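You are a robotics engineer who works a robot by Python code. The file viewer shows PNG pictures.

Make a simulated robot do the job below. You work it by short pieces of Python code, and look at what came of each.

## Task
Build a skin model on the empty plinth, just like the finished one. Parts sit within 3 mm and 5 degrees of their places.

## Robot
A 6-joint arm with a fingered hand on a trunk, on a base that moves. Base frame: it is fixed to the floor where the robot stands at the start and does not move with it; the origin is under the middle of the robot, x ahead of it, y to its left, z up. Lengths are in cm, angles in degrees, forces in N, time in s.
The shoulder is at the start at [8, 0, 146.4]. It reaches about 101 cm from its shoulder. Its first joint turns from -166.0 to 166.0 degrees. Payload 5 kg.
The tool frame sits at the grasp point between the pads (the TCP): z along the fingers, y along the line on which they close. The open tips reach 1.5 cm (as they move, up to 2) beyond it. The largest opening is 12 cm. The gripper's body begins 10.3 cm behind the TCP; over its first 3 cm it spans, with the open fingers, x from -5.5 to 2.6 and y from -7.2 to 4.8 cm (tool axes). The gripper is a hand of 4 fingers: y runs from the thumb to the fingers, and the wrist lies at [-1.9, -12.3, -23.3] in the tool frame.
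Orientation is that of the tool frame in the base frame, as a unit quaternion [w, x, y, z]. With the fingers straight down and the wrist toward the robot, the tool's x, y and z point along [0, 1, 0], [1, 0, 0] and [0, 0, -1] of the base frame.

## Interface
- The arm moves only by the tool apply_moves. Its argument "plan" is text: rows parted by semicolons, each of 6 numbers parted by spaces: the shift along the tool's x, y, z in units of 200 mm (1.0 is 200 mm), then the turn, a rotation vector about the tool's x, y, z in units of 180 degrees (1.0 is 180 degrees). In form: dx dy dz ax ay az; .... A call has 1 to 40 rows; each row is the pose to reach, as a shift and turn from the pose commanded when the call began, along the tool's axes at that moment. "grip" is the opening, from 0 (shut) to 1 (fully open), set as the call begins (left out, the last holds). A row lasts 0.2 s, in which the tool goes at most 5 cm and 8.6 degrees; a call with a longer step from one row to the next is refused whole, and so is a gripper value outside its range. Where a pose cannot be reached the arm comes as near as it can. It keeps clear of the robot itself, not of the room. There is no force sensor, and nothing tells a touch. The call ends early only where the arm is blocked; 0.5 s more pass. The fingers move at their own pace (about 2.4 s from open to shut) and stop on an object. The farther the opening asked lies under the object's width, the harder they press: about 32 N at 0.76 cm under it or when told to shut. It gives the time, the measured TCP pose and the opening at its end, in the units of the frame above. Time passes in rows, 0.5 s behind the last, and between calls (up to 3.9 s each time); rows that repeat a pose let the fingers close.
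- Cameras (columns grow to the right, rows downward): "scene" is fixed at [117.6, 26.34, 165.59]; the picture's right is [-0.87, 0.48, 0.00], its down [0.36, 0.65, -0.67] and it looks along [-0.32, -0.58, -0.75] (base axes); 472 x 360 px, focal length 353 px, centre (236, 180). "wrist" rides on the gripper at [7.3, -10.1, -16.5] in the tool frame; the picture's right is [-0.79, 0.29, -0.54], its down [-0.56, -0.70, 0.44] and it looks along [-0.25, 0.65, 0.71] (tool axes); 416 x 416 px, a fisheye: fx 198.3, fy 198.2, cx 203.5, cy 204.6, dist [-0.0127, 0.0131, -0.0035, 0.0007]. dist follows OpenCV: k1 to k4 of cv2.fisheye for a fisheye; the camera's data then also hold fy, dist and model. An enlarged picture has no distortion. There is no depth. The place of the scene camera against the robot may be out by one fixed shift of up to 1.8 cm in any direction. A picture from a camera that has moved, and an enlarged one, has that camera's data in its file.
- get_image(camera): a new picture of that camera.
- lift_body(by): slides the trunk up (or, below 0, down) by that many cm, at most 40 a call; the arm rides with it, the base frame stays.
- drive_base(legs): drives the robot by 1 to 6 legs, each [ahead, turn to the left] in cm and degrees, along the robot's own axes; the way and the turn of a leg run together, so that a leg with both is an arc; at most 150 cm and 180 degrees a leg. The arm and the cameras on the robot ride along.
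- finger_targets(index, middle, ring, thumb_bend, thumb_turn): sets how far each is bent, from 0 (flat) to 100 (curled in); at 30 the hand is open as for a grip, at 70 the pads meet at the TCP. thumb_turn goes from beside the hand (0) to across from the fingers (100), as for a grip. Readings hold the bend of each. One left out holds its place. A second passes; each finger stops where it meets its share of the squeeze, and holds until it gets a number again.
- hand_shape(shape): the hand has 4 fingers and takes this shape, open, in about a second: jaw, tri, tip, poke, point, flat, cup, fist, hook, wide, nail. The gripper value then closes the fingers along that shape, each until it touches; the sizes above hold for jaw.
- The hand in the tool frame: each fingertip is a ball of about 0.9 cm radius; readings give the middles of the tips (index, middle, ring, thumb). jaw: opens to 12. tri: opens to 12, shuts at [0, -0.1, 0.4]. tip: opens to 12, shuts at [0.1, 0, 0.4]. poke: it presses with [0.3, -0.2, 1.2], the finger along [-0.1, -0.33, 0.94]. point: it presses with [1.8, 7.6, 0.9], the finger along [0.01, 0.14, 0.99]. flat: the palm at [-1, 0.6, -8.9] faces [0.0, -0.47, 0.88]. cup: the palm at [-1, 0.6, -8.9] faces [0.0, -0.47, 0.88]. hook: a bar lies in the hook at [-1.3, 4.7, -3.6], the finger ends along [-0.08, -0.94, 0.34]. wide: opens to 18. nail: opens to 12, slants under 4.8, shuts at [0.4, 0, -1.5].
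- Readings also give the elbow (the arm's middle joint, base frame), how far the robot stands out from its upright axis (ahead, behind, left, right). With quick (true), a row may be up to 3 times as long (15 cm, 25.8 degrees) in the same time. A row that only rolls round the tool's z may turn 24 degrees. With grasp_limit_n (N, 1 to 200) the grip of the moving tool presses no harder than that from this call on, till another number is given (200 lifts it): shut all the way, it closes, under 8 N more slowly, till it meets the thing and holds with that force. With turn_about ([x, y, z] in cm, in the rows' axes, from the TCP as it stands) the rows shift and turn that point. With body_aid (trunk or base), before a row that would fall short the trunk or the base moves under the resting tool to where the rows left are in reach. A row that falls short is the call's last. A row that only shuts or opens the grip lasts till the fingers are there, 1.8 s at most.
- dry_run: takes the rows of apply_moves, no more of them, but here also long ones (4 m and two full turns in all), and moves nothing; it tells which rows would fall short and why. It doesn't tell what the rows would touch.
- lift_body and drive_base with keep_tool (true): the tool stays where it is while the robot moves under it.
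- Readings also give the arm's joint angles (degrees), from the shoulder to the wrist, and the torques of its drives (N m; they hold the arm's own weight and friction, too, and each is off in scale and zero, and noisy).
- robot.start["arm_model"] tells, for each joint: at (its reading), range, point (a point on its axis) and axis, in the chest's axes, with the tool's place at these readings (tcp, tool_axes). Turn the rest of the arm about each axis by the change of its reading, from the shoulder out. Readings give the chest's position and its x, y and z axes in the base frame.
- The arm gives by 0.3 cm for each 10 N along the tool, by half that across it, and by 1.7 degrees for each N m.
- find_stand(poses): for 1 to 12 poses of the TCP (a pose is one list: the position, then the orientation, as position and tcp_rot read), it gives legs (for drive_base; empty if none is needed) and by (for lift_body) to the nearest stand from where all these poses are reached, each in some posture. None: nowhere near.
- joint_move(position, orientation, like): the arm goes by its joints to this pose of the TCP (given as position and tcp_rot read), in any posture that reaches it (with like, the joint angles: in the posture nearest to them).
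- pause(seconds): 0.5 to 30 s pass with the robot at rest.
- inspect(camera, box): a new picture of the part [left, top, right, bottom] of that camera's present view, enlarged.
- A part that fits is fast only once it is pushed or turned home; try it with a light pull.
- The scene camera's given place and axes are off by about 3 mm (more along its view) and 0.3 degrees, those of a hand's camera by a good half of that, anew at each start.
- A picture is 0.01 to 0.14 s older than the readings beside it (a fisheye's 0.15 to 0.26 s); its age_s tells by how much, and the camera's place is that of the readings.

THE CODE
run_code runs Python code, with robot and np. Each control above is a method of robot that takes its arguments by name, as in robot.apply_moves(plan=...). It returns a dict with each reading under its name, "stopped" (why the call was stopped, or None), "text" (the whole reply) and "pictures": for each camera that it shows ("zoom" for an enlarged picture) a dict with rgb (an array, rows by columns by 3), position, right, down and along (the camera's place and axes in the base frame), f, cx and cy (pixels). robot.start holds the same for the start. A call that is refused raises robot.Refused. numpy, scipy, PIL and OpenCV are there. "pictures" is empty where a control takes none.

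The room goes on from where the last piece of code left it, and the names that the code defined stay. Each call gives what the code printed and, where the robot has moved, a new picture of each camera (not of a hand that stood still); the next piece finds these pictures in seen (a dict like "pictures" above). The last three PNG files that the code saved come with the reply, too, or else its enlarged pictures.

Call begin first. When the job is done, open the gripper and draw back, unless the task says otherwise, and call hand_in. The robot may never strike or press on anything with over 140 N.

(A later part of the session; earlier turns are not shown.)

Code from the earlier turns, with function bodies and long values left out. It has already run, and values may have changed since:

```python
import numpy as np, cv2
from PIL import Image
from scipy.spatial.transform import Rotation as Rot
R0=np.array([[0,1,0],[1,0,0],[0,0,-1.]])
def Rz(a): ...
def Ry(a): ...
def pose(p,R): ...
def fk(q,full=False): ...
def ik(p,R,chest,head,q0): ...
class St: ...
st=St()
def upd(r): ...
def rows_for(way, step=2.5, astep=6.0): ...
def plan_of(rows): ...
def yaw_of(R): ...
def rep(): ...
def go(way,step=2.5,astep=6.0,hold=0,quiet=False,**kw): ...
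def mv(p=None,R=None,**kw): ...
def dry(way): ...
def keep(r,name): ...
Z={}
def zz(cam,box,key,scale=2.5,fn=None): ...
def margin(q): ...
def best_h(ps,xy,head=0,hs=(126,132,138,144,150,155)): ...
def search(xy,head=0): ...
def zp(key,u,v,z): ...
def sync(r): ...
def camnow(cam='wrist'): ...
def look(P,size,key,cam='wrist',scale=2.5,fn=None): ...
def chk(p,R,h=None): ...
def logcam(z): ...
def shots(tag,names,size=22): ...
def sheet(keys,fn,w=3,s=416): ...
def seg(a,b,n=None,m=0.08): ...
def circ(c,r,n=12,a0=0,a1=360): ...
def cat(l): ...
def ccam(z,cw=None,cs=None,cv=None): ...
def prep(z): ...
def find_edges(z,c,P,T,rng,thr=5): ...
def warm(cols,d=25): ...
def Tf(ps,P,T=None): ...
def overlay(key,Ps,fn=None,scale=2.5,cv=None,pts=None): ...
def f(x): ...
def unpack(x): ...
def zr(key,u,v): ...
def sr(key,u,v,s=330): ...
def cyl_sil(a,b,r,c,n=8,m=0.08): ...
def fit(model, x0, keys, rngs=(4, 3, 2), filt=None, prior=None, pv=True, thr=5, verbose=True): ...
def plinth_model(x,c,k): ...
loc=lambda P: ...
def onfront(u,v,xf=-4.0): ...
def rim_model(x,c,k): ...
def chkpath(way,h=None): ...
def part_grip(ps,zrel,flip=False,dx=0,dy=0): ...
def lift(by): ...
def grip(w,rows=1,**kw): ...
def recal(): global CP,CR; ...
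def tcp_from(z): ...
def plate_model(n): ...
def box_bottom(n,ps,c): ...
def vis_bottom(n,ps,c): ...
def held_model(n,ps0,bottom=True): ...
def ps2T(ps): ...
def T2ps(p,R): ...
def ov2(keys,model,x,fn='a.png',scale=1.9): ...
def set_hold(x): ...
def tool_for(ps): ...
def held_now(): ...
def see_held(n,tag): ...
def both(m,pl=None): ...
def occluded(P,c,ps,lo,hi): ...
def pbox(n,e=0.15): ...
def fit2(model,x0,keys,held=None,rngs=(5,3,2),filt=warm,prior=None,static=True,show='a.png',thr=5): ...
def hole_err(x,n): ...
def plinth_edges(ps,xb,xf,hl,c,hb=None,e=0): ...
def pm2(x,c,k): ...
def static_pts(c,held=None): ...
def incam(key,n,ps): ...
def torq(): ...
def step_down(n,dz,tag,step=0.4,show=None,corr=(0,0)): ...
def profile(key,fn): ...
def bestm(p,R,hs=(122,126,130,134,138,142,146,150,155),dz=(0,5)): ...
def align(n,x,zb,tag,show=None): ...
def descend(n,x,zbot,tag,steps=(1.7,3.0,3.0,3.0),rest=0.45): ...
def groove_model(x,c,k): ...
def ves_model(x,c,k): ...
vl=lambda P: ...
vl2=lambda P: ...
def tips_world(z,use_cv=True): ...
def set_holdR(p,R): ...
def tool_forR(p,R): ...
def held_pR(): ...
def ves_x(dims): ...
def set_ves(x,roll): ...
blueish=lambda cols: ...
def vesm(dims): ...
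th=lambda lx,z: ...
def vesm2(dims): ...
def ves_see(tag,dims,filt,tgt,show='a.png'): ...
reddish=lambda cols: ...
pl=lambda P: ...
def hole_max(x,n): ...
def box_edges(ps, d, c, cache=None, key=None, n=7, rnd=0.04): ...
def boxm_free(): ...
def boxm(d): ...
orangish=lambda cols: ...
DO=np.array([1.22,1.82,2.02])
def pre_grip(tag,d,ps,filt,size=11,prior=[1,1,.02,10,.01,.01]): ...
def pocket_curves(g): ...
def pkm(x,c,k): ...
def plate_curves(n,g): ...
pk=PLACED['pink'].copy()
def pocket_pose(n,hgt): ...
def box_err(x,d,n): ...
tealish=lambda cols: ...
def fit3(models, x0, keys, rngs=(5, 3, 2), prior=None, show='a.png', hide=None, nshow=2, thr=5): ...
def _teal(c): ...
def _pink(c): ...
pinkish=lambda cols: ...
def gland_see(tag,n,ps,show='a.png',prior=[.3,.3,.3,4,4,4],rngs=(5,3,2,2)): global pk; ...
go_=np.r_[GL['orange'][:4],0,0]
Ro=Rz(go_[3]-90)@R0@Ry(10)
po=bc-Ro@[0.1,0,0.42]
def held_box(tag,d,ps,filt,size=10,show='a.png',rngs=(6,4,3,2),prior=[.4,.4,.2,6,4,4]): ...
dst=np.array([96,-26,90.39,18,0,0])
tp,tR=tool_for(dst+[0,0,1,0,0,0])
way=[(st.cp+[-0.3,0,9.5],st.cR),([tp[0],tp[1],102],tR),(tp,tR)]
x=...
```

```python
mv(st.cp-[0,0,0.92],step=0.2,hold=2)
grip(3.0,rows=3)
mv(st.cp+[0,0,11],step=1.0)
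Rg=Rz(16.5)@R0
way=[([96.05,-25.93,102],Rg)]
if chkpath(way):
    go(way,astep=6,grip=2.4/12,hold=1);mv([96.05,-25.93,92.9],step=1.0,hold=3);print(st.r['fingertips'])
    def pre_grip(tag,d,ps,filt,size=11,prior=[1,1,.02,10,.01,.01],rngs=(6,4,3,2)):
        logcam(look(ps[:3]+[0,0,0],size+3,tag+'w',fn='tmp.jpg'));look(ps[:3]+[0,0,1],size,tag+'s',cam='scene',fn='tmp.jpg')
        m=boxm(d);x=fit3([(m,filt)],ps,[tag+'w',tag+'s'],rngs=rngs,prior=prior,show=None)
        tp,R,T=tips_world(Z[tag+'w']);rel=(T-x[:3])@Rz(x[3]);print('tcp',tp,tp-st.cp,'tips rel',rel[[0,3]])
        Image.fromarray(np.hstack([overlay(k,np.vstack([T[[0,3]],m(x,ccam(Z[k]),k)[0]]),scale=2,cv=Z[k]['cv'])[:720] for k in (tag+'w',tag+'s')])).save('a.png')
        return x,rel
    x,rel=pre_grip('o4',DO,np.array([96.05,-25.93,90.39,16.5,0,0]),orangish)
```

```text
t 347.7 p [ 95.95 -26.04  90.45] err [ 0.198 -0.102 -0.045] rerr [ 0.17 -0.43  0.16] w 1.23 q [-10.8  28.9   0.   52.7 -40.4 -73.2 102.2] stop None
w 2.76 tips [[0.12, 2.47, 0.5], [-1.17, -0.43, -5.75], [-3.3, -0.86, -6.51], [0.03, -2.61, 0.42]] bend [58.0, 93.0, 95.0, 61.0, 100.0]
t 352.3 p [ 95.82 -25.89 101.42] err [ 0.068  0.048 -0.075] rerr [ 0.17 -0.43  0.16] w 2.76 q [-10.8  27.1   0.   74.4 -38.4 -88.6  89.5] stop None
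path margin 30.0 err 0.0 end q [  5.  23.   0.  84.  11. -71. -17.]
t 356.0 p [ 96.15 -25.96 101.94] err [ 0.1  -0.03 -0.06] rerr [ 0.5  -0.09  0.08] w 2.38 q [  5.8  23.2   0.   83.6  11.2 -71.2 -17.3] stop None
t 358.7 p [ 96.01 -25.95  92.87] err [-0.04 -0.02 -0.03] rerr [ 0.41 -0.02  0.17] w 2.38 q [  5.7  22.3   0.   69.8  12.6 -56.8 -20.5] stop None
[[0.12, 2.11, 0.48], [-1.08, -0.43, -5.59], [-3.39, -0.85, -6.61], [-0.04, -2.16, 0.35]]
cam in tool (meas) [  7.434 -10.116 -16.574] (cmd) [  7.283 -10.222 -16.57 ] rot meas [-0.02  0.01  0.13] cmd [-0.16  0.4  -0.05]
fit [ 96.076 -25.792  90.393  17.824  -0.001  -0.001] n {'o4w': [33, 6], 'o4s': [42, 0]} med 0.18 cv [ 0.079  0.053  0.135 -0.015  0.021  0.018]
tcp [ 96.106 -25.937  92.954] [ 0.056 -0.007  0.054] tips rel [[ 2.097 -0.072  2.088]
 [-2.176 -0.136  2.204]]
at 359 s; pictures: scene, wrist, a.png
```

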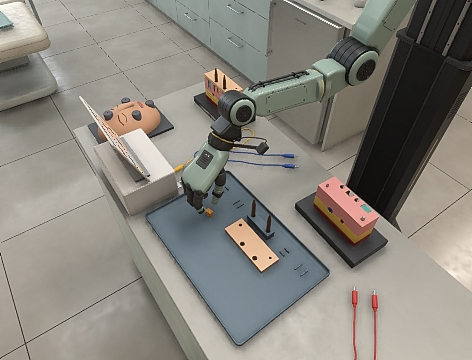

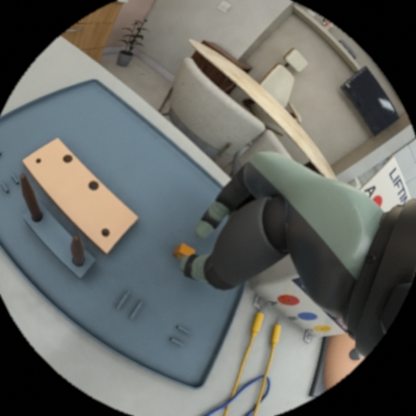

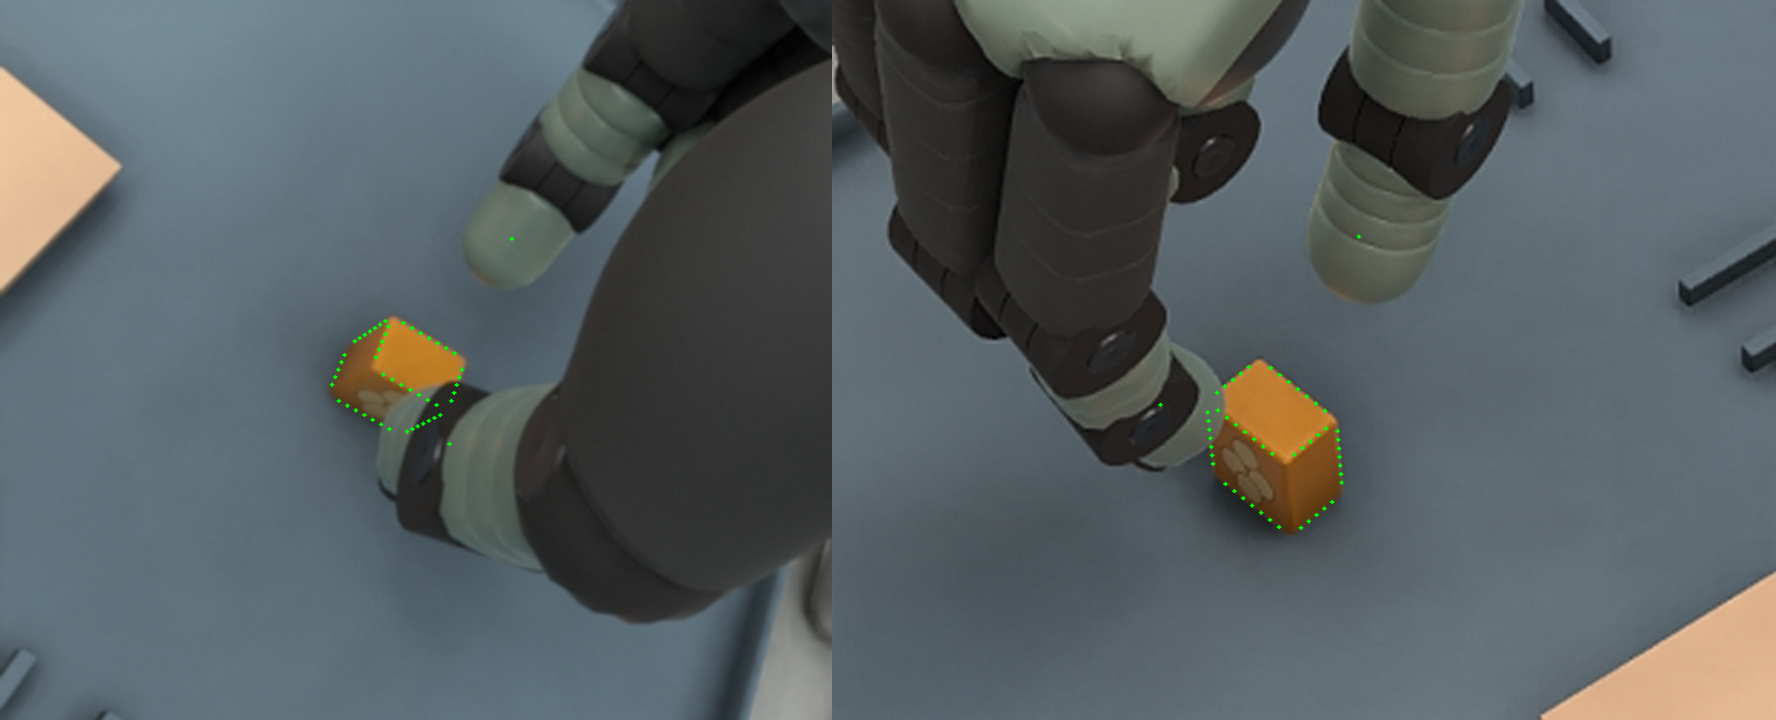

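```python
go4=x.copy()
mv(st.cp+Rz(17)@[0.06,0.03,-2.5],Rz(17)@R0,step=0.4,hold=2)
r=grip(0,rows=4,grasp_limit_n=6);rep()
mv(st.cp+[0,0,2.5],step=0.5,hold=3);print(st.r['fingertips'],st.r['width'])
x=held_box('o5',DO,go4+[0,0,2.5,0,0,0],orangish,show='b.png');set_hold(x)
tp,tR=tool_for(pocket_pose('orange',DO[2]+1.0))
way=[(st.cp+[0,0,12],st.cR),([tp[0],tp[1],106],tR),(tp,tR)]
if chkpath(way) and max(abs(x[4:]))<8:
    go(way[:2],step=1.6,astep=4);mv(tp,step=0.7,hold=3);print(st.r['fingertips'])
    def _or(c): return (c[:,0]>1.15*c[:,1])&(c[:,1]>1.45*c[:,2])
    orangish=lambda cols:_or(cols[0])|_or(cols[1])
    pinkish=lambda cols:(_pink(cols[0])|_pink(cols[1]))&~(_or(cols[0])|_or(cols[1]))
    x,e=gland_see('o6','orange',held_now())
```

```text
t 360.6 p [ 96.25 -25.87  90.3 ] err [ 0.151  0.014 -0.1  ] rerr [ 0.41 -0.02  0.09] w 2.38 q [  5.8  23.2   0.   64.1  13.8 -52.4 -22.5] stop None
w 0.58 tips [[0.18, 1.24, 0.49], [-1.08, -0.43, -6.81], [-3.19, -0.69, -7.61], [0.06, -1.38, 0.35]] bend [67.0, 100.0, 100.0, 68.0, 100.0]
t 362.7 p [ 96.25 -25.87  90.29] err [ 0.151  0.014 -0.11 ] rerr [ 0.41 -0.02  0.09] w 0.58 q [  5.8  23.1   0.   64.2  13.8 -52.4 -22.4] stop None
t 364.5 p [ 96.34 -25.84  92.71] err [ 0.241  0.044 -0.19 ] rerr [ 0.41 -0.02  0.09] w 0.58 q [  5.8  22.8   0.   68.9  13.1 -56.6 -21.3] stop None
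[[0.18, 1.24, 0.49], [-1.03, -0.33, -6.95], [-3.27, -0.44, -7.85], [0.06, -1.38, 0.35]] 0.58
cam in tool (meas) [  7.271 -10.146 -16.516] (cmd) [  7.115  -9.953 -16.35 ] rot meas [0.04 0.14 0.22] cmd [-0.09  0.53  0.14]
fit [ 96.152 -25.851  92.786  21.396  -1.51    0.645] n {'o5w': [26, 3], 'o5s': [34, 0]} med 0.21 cv [ 0.063  0.022 -0.083 -0.021  0.009 -0.055]
in hand [0.015 0.06  0.114] [-1.214  1.105  4.388]
path margin 18.3 err 0.0 end q [-39.  -9.   0. 124. -25. -86.  41.]
t 371.2 p [ 65.69  -7.81 105.74] err [-0.158 -0.13  -0.26 ] rerr [ 0.21 -0.23 -0.12] w 0.49 q [-39.2  -7.    0.  129.1 -25.2 -92.   38.2] stop None
t 373.0 p [ 65.89  -7.82 102.3 ] err [ 0.042 -0.14   0.008] rerr [ 0.21 -0.07  0.04] w 0.49 q [-39.   -8.9   0.  124.2 -25.  -85.9  40.7] stop None
[[0.18, 1.24, 0.49], [-1.03, -0.33, -6.95], [-3.27, -0.44, -7.85], [0.06, -1.38, 0.35]]
cam in tool (meas) [  7.351 -10.138 -16.359] (cmd) [  7.144 -10.118 -16.385] rot meas [0.03 0.02 0.07] cmd [-0.03  0.23  0.03]
fit [ 65.825  -7.686 102.172   2.024   1.667   1.195  68.876  -6.277   3.617] n {'o6w': [23, 28, 2], 'o6s': [22, 43, 0], 'o6W': [27, 59, 81], 'o6S': [25, 90, 0]} med 0.2 cv [ 0.035  0.015 -0.006  0.018 -0.038  0.016]
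bottom err [-0.129  0.045  0.994] yaw -1.59 tilt [1.667 1.195]
at 373 s; pictures: scene, wrist, b.png, a.png
```

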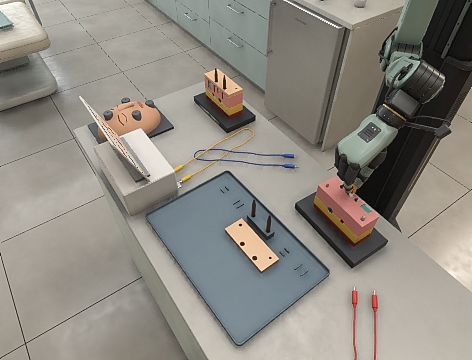

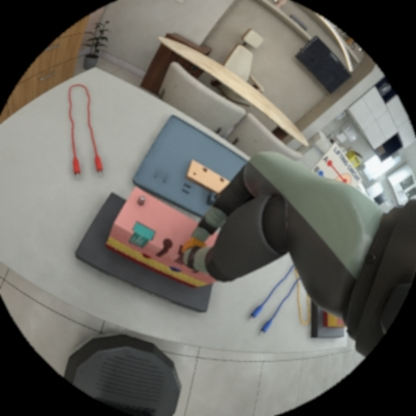

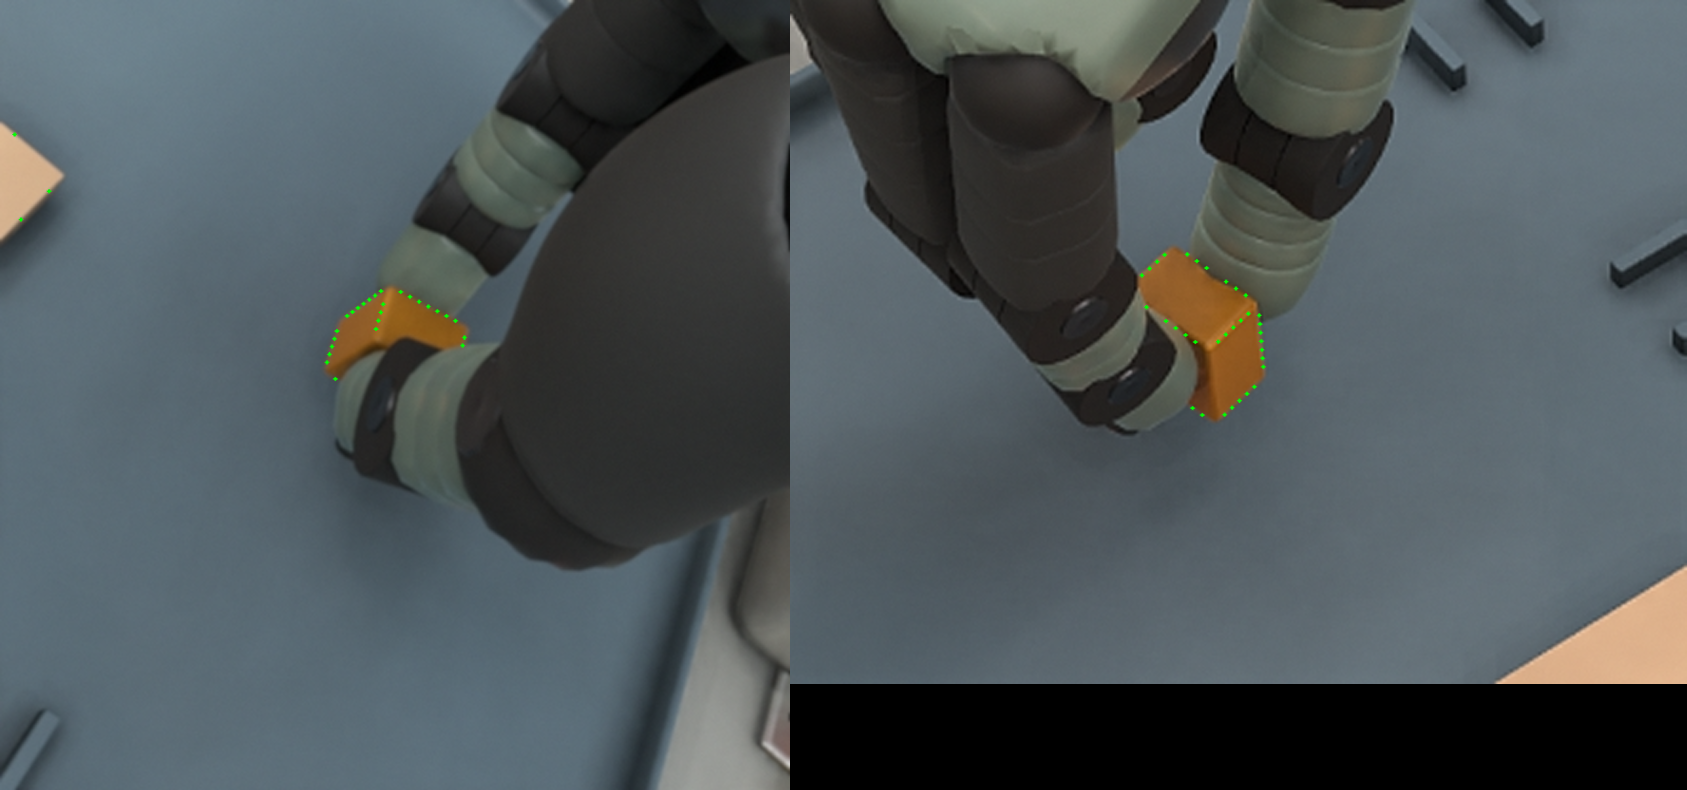

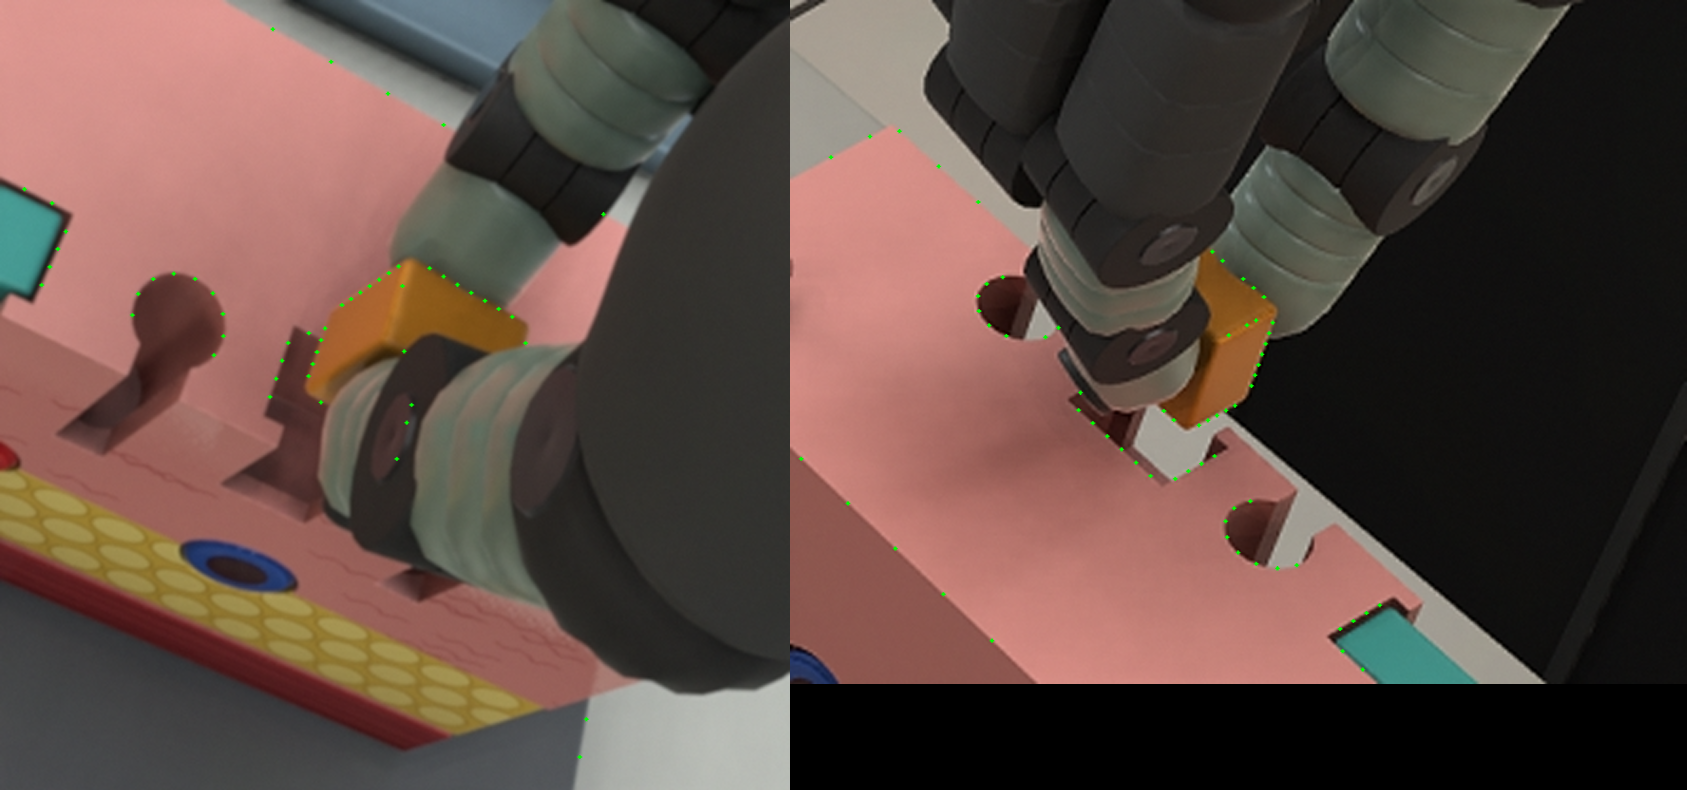

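```python
for i,h in enumerate((0.3,0.18,0.16,0.15)):
    set_hold(x);mv(*tool_for(pocket_pose('orange',DO[2]+h)),step=0.2,astep=0.6,hold=3)
    x,e=gland_see('o7%d'%i,'orange',held_now())
    if i>0 and max(abs(e[:2]))<0.035 and abs(x[3]-pk[3])<1.2 and max(abs(x[4:]))<1.5: break
```

```text
in hand [-0.009 -0.026  0.119] [0.451 2.267 2.866]
t 374.7 p [ 65.96  -7.72 101.5 ] err [ 0.025 -0.066 -0.1  ] rerr [ 0.22 -0.15  0.06] w 0.49 q [-40.1  -9.3   0.  123.  -26.7 -84.1  40.1] stop None
cam in tool (meas) [  7.284 -10.163 -16.378] (cmd) [  7.146 -10.193 -16.277] rot meas [ 0.07 -0.04 -0.02] cmd [-0.08  0.18 -0.07]
fit [ 65.825  -7.573 101.467   3.565  -0.698  -0.204  68.878  -6.275   3.624] n {'o70w': [23, 24, 2], 'o70s': [21, 39, 0], 'o70W': [27, 56, 83], 'o70S': [20, 84, 0]} med 0.18 cv [ 0.013 -0.035 -0.112  0.004 -0.004  0.029]
bottom err [-0.08   0.07   0.287] yaw -0.06 tilt [-0.698 -0.204]
in hand [ 0.083 -0.114  0.128] [-0.255  2.089  2.829]
t 375.8 p [ 66.2   -7.8  101.42] err [ 0.173 -0.055 -0.072] rerr [ 0.17 -0.03 -0.14] w 0.49 q [-39.3  -9.4   0.  123.  -25.8 -83.6  39.9] stop None
cam in tool (meas) [  7.339 -10.277 -16.519] (cmd) [  7.261 -10.097 -16.457] rot meas [-0.01  0.01 -0.1 ] cmd [-0.04  0.17  0.05]
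fit [ 65.983  -7.645 101.433   3.537   0.149  -0.034  68.88   -6.274   3.641] n {'o71w': [22, 23, 2], 'o71s': [23, 41, 0], 'o71W': [21, 57, 81], 'o71S': [22, 87, 0]} med 0.2 cv [ 0.011  0.065 -0.017  0.041 -0.001  0.006]
bottom err [0.068 0.018 0.253] yaw -0.1 tilt [ 0.149 -0.034]
in hand [ 0.1   -0.045  0.058] [-0.11  2.05  2.74]
t 376.7 p [ 66.08  -7.91 101.29] err [ 0.118 -0.148 -0.109] rerr [ 0.32 -0.06 -0.25] w 0.49 q [-39.3  -9.6   0.  123.  -25.8 -83.4  39.9] stop None
cam in tool (meas) [  7.419 -10.327 -16.49 ] (cmd) [  7.227 -10.201 -16.406] rot meas [ 0.03 -0.05 -0.13] cmd [-0.04  0.26  0.13]
fit [ 65.928  -7.714 101.309   3.849  -0.942  -0.287  68.877  -6.273   3.638] n {'o72w': [25, 24, 2], 'o72s': [20, 40, 0], 'o72W': [20, 58, 81], 'o72S': [22, 87, 0]} med 0.2 cv [0.1   0.001 0.053 0.065 0.019 0.054]
bottom err [ 0.016 -0.087  0.129] yaw 0.21 tilt [-0.942 -0.287]
in hand [ 0.048 -0.037  0.089] [-1.059  1.803  2.968]
t 377.8 p [ 66.04  -7.78 101.19] err [ 0.089 -0.069 -0.229] rerr [ 0.02 -0.18  0.14] w 0.49 q [-38.9  -9.7   0.  123.1 -25.1 -83.   40. ] stop None
cam in tool (meas) [  7.394 -10.273 -16.488] (cmd) [  7.288 -10.26  -16.229] rot meas [-0.05  0.07 -0.01] cmd [-0.22  0.09 -0.15]
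fit [ 65.993  -7.655 101.269   3.978   4.69    1.259  68.877  -6.273   3.614] n {'o73w': [25, 20, 2], 'o73s': [15, 38, 0], 'o73W': [26, 53, 83], 'o73S': [23, 80, 0]} med 0.22 cv [ 0.148 -0.096  0.012 -0.01   0.038  0.017]
bottom err [0.044 0.167 0.097] yaw 0.36 tilt [4.69  1.259]
at 378 s; pictures: scene, wrist, a.png
```

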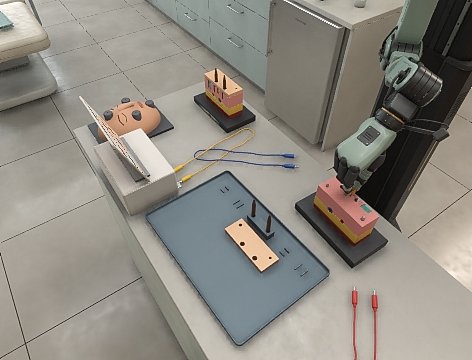

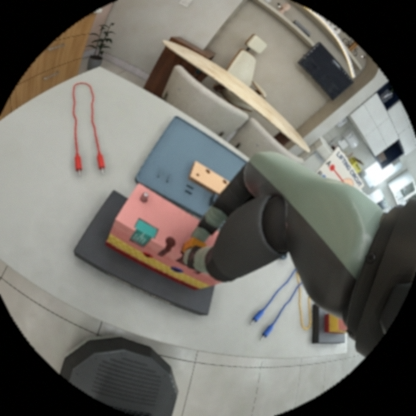

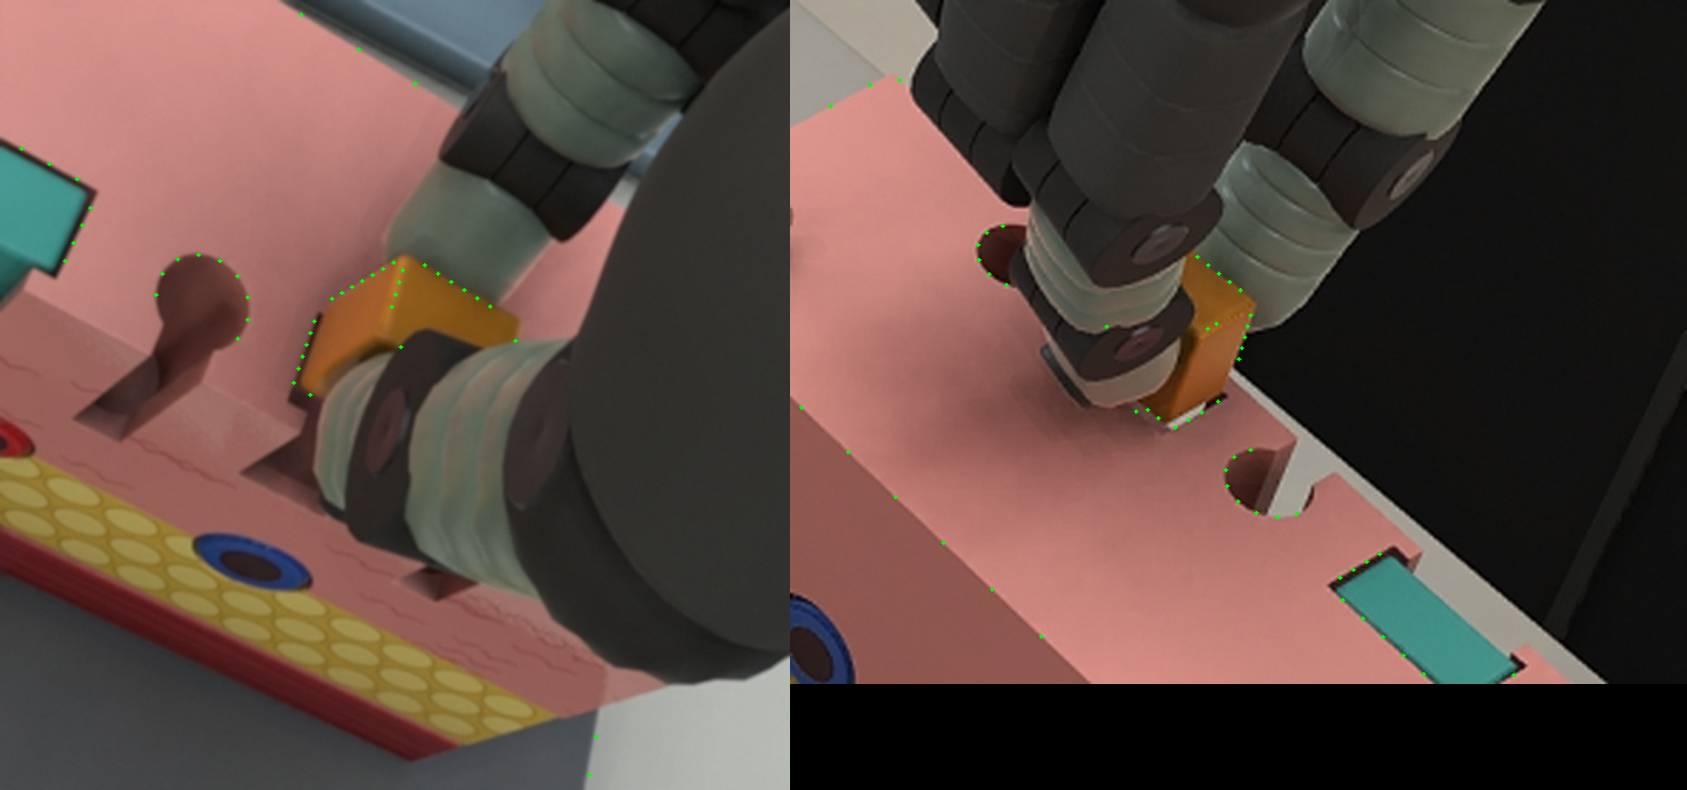

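```python
hR_avg=R0@Rot.from_rotvec(np.radians([-0.4,2.0,2.85])).as_matrix()
ps=held_now();ps=T2ps(ps[:3]+[0.03,0,-0.08],st.cR@hR_avg);print(ps)
x,e=gland_see('o8','orange',ps,prior=[.2,.2,.2,.6,.5,.5],rngs=(2.5,2,1.5),show=None)
tc=pocket_pose('orange',0.3)[:3]
look(tc,4.5,'o8a',scale=2.2);look(tc,5,'o8b',cam='scene',scale=2.5)
print(x)
```

```text
[ 65.946  -7.661 101.25    3.531   0.653   0.222]
cam in tool (meas) [  7.394 -10.273 -16.488] (cmd) [  7.288 -10.26  -16.229] rot meas [-0.05  0.07 -0.01] cmd [-0.22  0.09 -0.15]
fit [ 65.974  -7.614 101.321   3.669   0.553  -0.058  68.877  -6.275   3.629] n {'o8w': [22, 21, 2], 'o8s': [17, 41, 0], 'o8W': [21, 52, 81], 'o8S': [21, 79, 0]} med 0.2 cv [ 0.154 -0.1    0.001 -0.019  0.034  0.031]
bottom err [0.065 0.063 0.141] yaw 0.04 tilt [ 0.553 -0.058]
[ 65.974  -7.614 101.321   3.669   0.553  -0.058]
at 378 s; pictures: o8a.png, o8b.png
```

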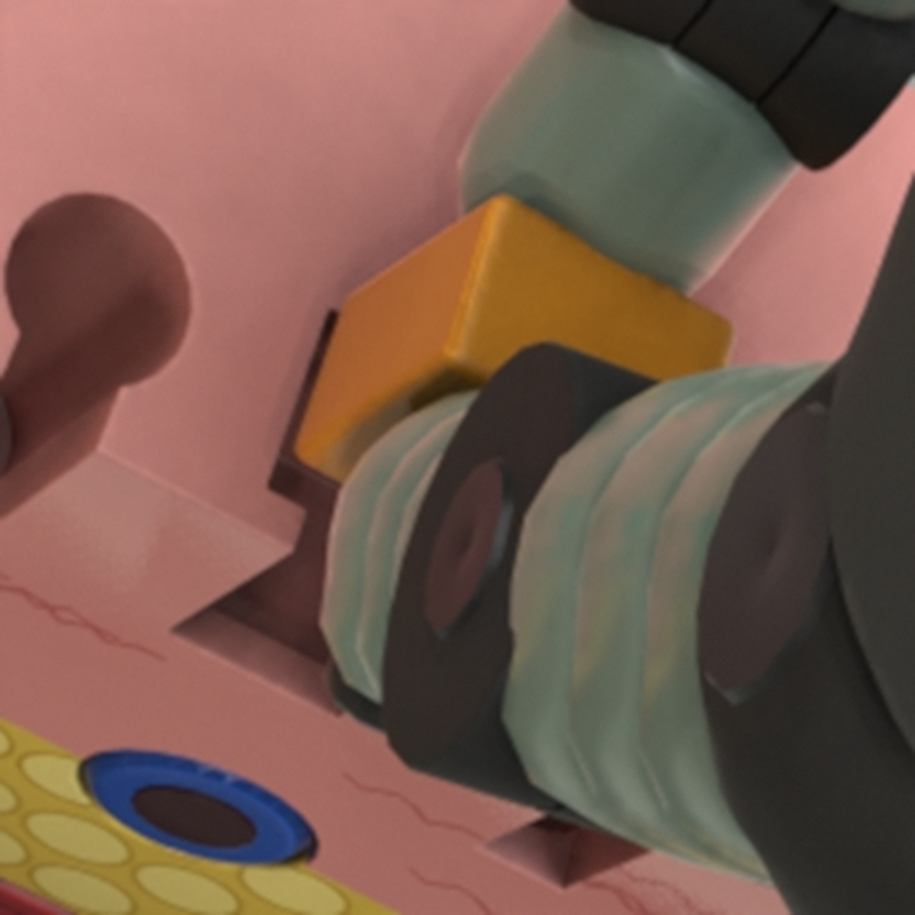

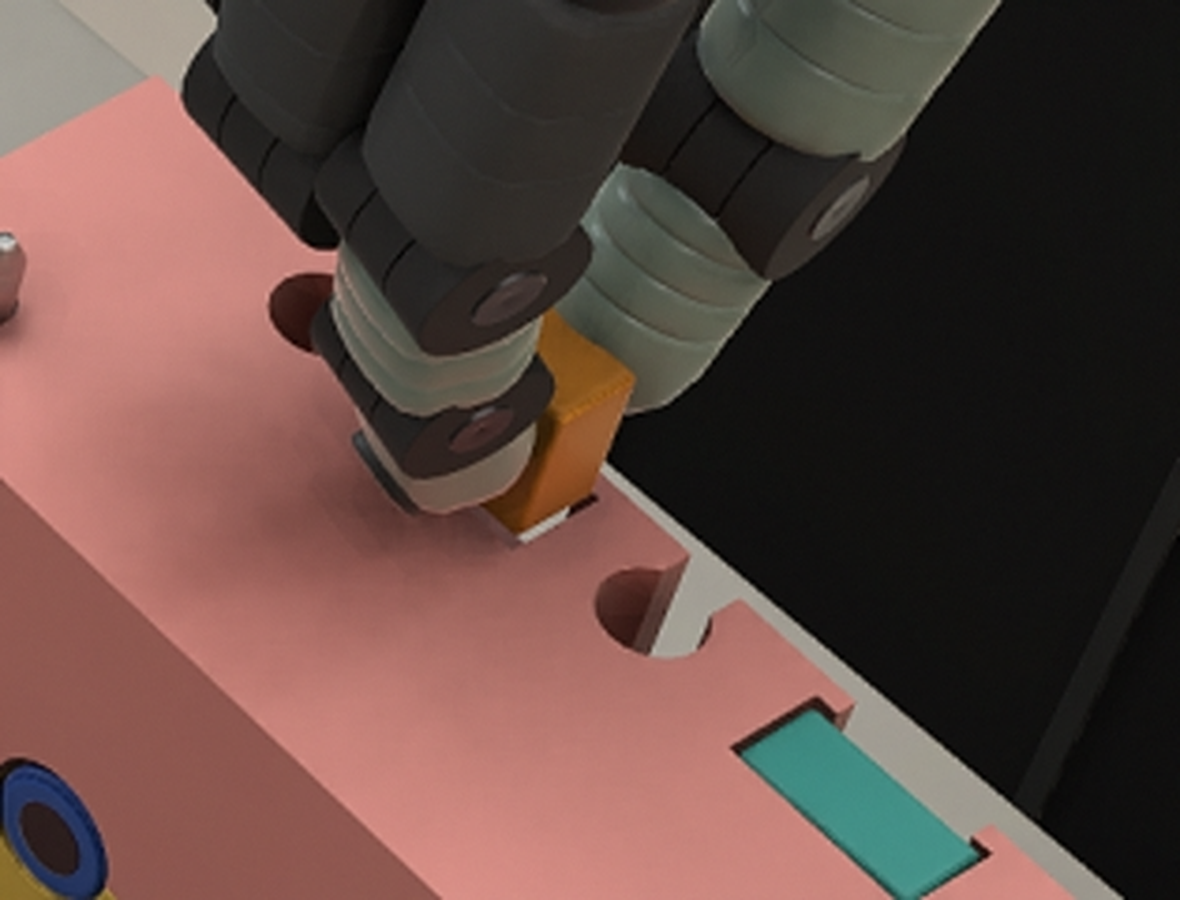

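```python
set_hold(x);c0=st.cp+Rz(pk[3])@[-0.055,-0.045,0]
go([(c0,st.cR),(c0,st.cR),(c0-[0,0,0.4],st.cR)],step=0.08,hold=3);print(st.r['fingertips'])
x,e=gland_see('o9','orange',held_now(),prior=[.2,.2,.2,2,2,2],rngs=(3,2,1.5),show=None)
look(tc,4.5,'o9a',scale=2.2);look(tc,5,'o9b',cam='scene',scale=2.5)
```

```text
in hand [0.094 0.022 0.101] [-0.508  1.724  2.991]
t 379.9 p [ 66.05  -7.8  101.09] err [ 0.152 -0.041  0.071] rerr [ 0.02 -0.18  0.14] w 0.49 q [-38.8 -10.    0.  122.7 -25.  -82.3  40.1] stop None
[[0.18, 1.24, 0.49], [-1.03, -0.33, -6.95], [-3.27, -0.44, -7.85], [0.06, -1.38, 0.35]]
cam in tool (meas) [  7.14  -10.263 -16.293] (cmd) [  7.068 -10.177 -16.33 ] rot meas [-0.07  0.05  0.05] cmd [-0.25  0.07 -0.1 ]
fit [ 65.962  -7.765 100.907   4.655   3.402   1.483  68.878  -6.275   3.606] n {'o9w': [20, 18, 2], 'o9s': [15, 39, 0], 'o9W': [24, 53, 77], 'o9S': [25, 79, 0]} med 0.18 cv [ 0.002 -0.097 -0.019 -0.007 -0.071  0.006]
bottom err [-0.005  0.017 -0.269] yaw 1.05 tilt [3.402 1.483]
at 380 s; pictures: scene, wrist, o9a.png, o9b.png
```

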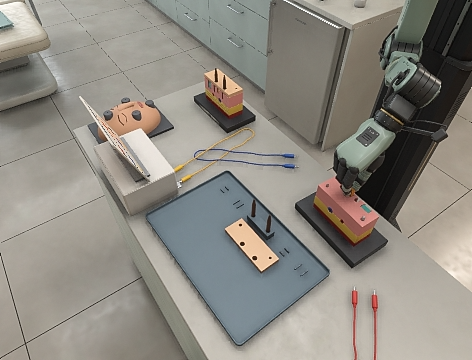

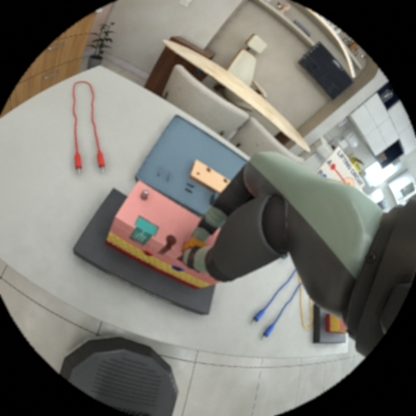

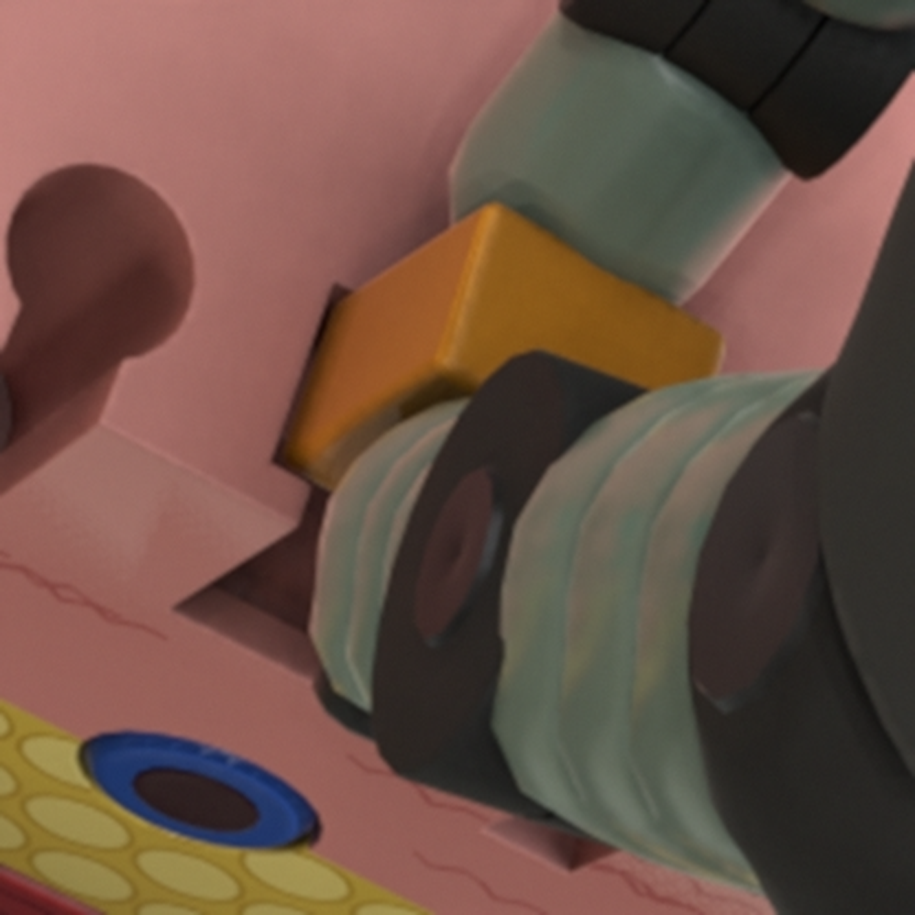

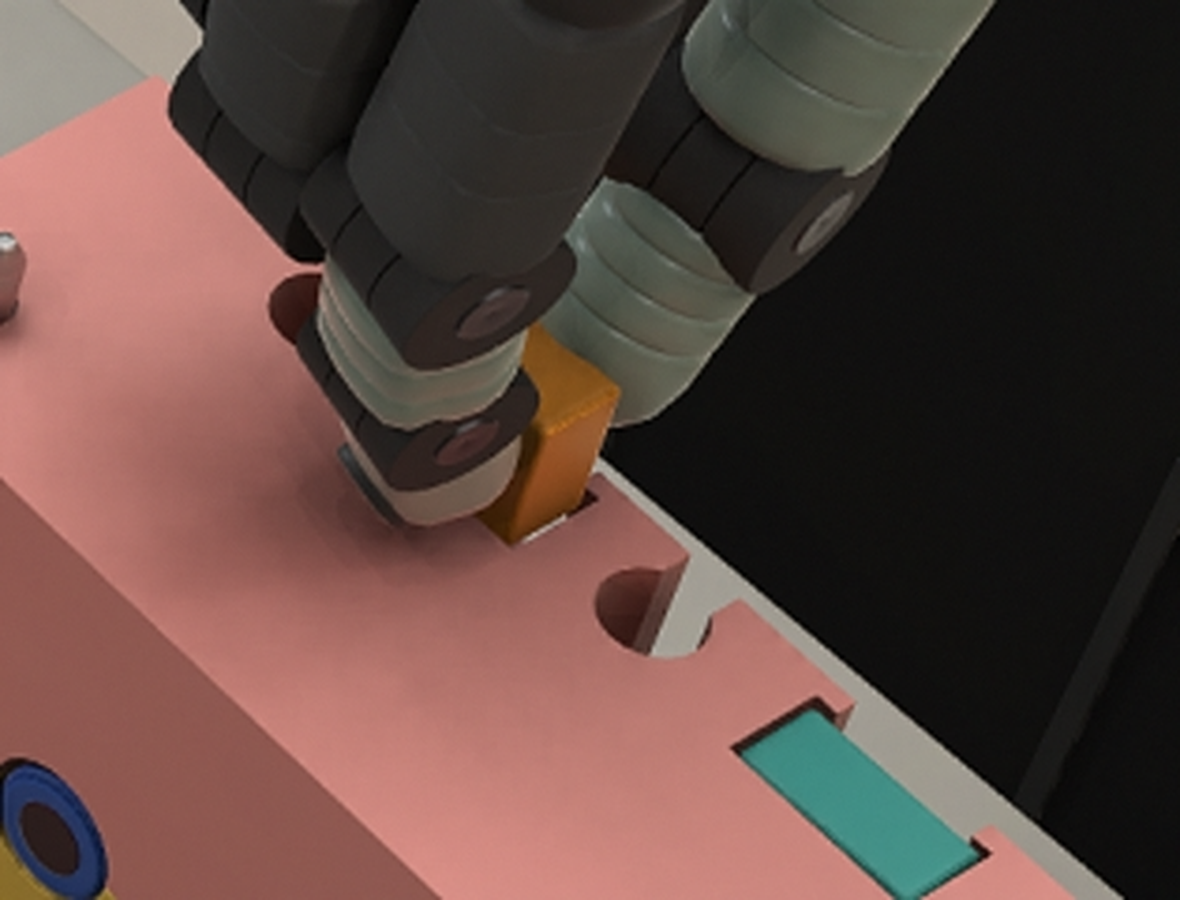

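```python
mv(st.cp+Rz(pk[3])@[-0.02,0.03,-0.4],step=0.08,hold=3);print(st.r['fingertips'])
look(tc,4.5,'o10a',scale=2.2);look(tc,5,'o10b',cam='scene',scale=2.5)
```

```text
t 381.8 p [ 65.9   -7.87 100.71] err [ 0.023 -0.139  0.091] rerr [ 0.1  -0.42  0.14] w 0.52 q [-39.  -10.2   0.  122.3 -25.3 -81.7  40.7] stop None
[[0.18, 1.24, 0.49], [-1.03, -0.33, -6.95], [-3.27, -0.44, -7.85], [0.06, -1.38, 0.35]]
at 382 s; pictures: scene, wrist, o10a.png, o10b.png
```

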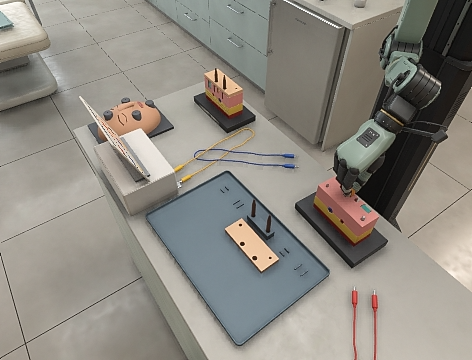

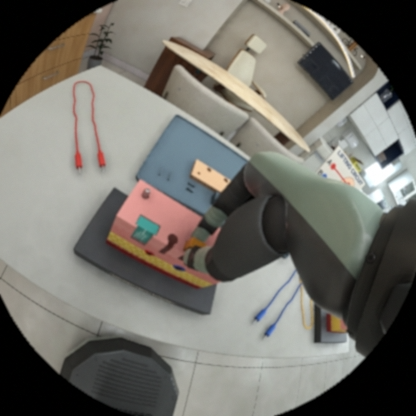

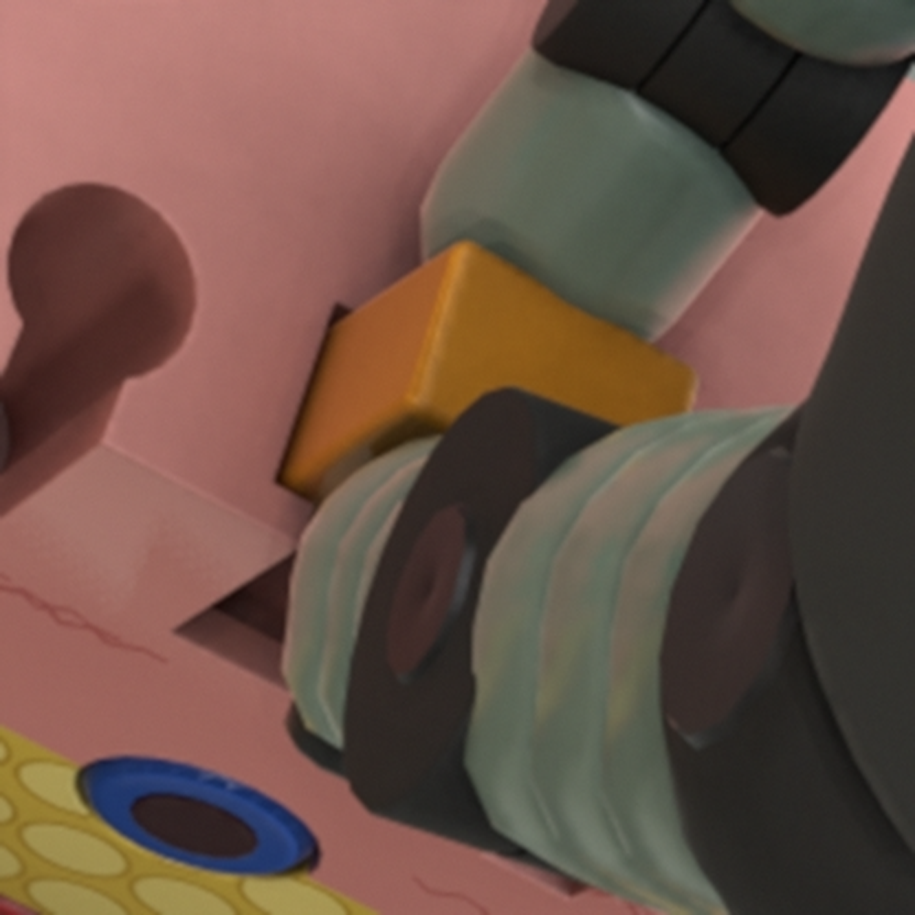

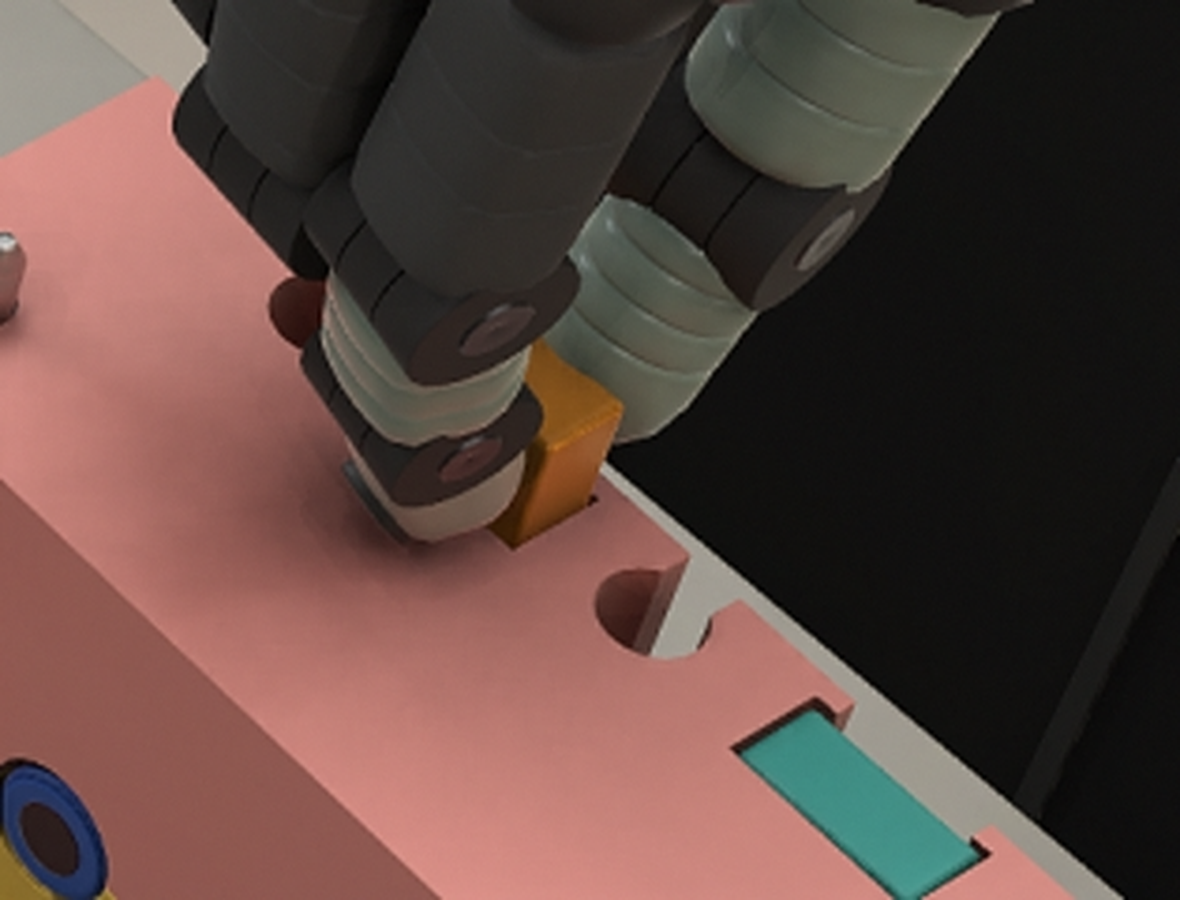

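```python
mv(st.cp+[0,0,-0.1],step=0.1,hold=1)
grip(2.6,rows=3)
mv(st.cp+[0,0,4],step=0.8,hold=1)
mv([66,-13,107],Rz(4)@R0,hold=3)
tc=Tf(pk,np.array([-3,0.5,-1.]))
look(tc,15,'o11w',scale=2.4);look(tc+[0,0,1],14,'o11s',cam='scene',scale=2.3)
```

```text
t 382.3 p [ 65.88  -7.86 100.72] err [ 0.003 -0.129  0.201] rerr [ 0.1  -0.42  0.14] w 0.61 q [-39.  -10.2   0.  122.3 -25.3 -81.7  40.7] stop None
w 2.54 tips [[0.08, 2.49, 0.57], [-1.15, -0.4, -5.64], [-3.34, -0.78, -6.5], [-0.09, -2.37, 0.38]] bend [58.0, 93.0, 95.0, 61.0, 100.0]
t 386.0 p [ 66.08  -7.71 104.35] err [ 0.203  0.021 -0.169] rerr [ 0.02 -0.34  0.06] w 2.47 q [-39.   -8.2   0.  127.2 -24.9 -88.1  37.7] stop None
t 387.3 p [ 66.07 -13.15 106.94] err [ 0.07 -0.15 -0.06] rerr [ 0.25 -0.23 -0.19] w 2.47 q [-28.8 -10.4   0.  134.5 -17.5 -90.6  24.6] stop None
at 387 s; pictures: scene, wrist, o11w.png, o11s.png
```

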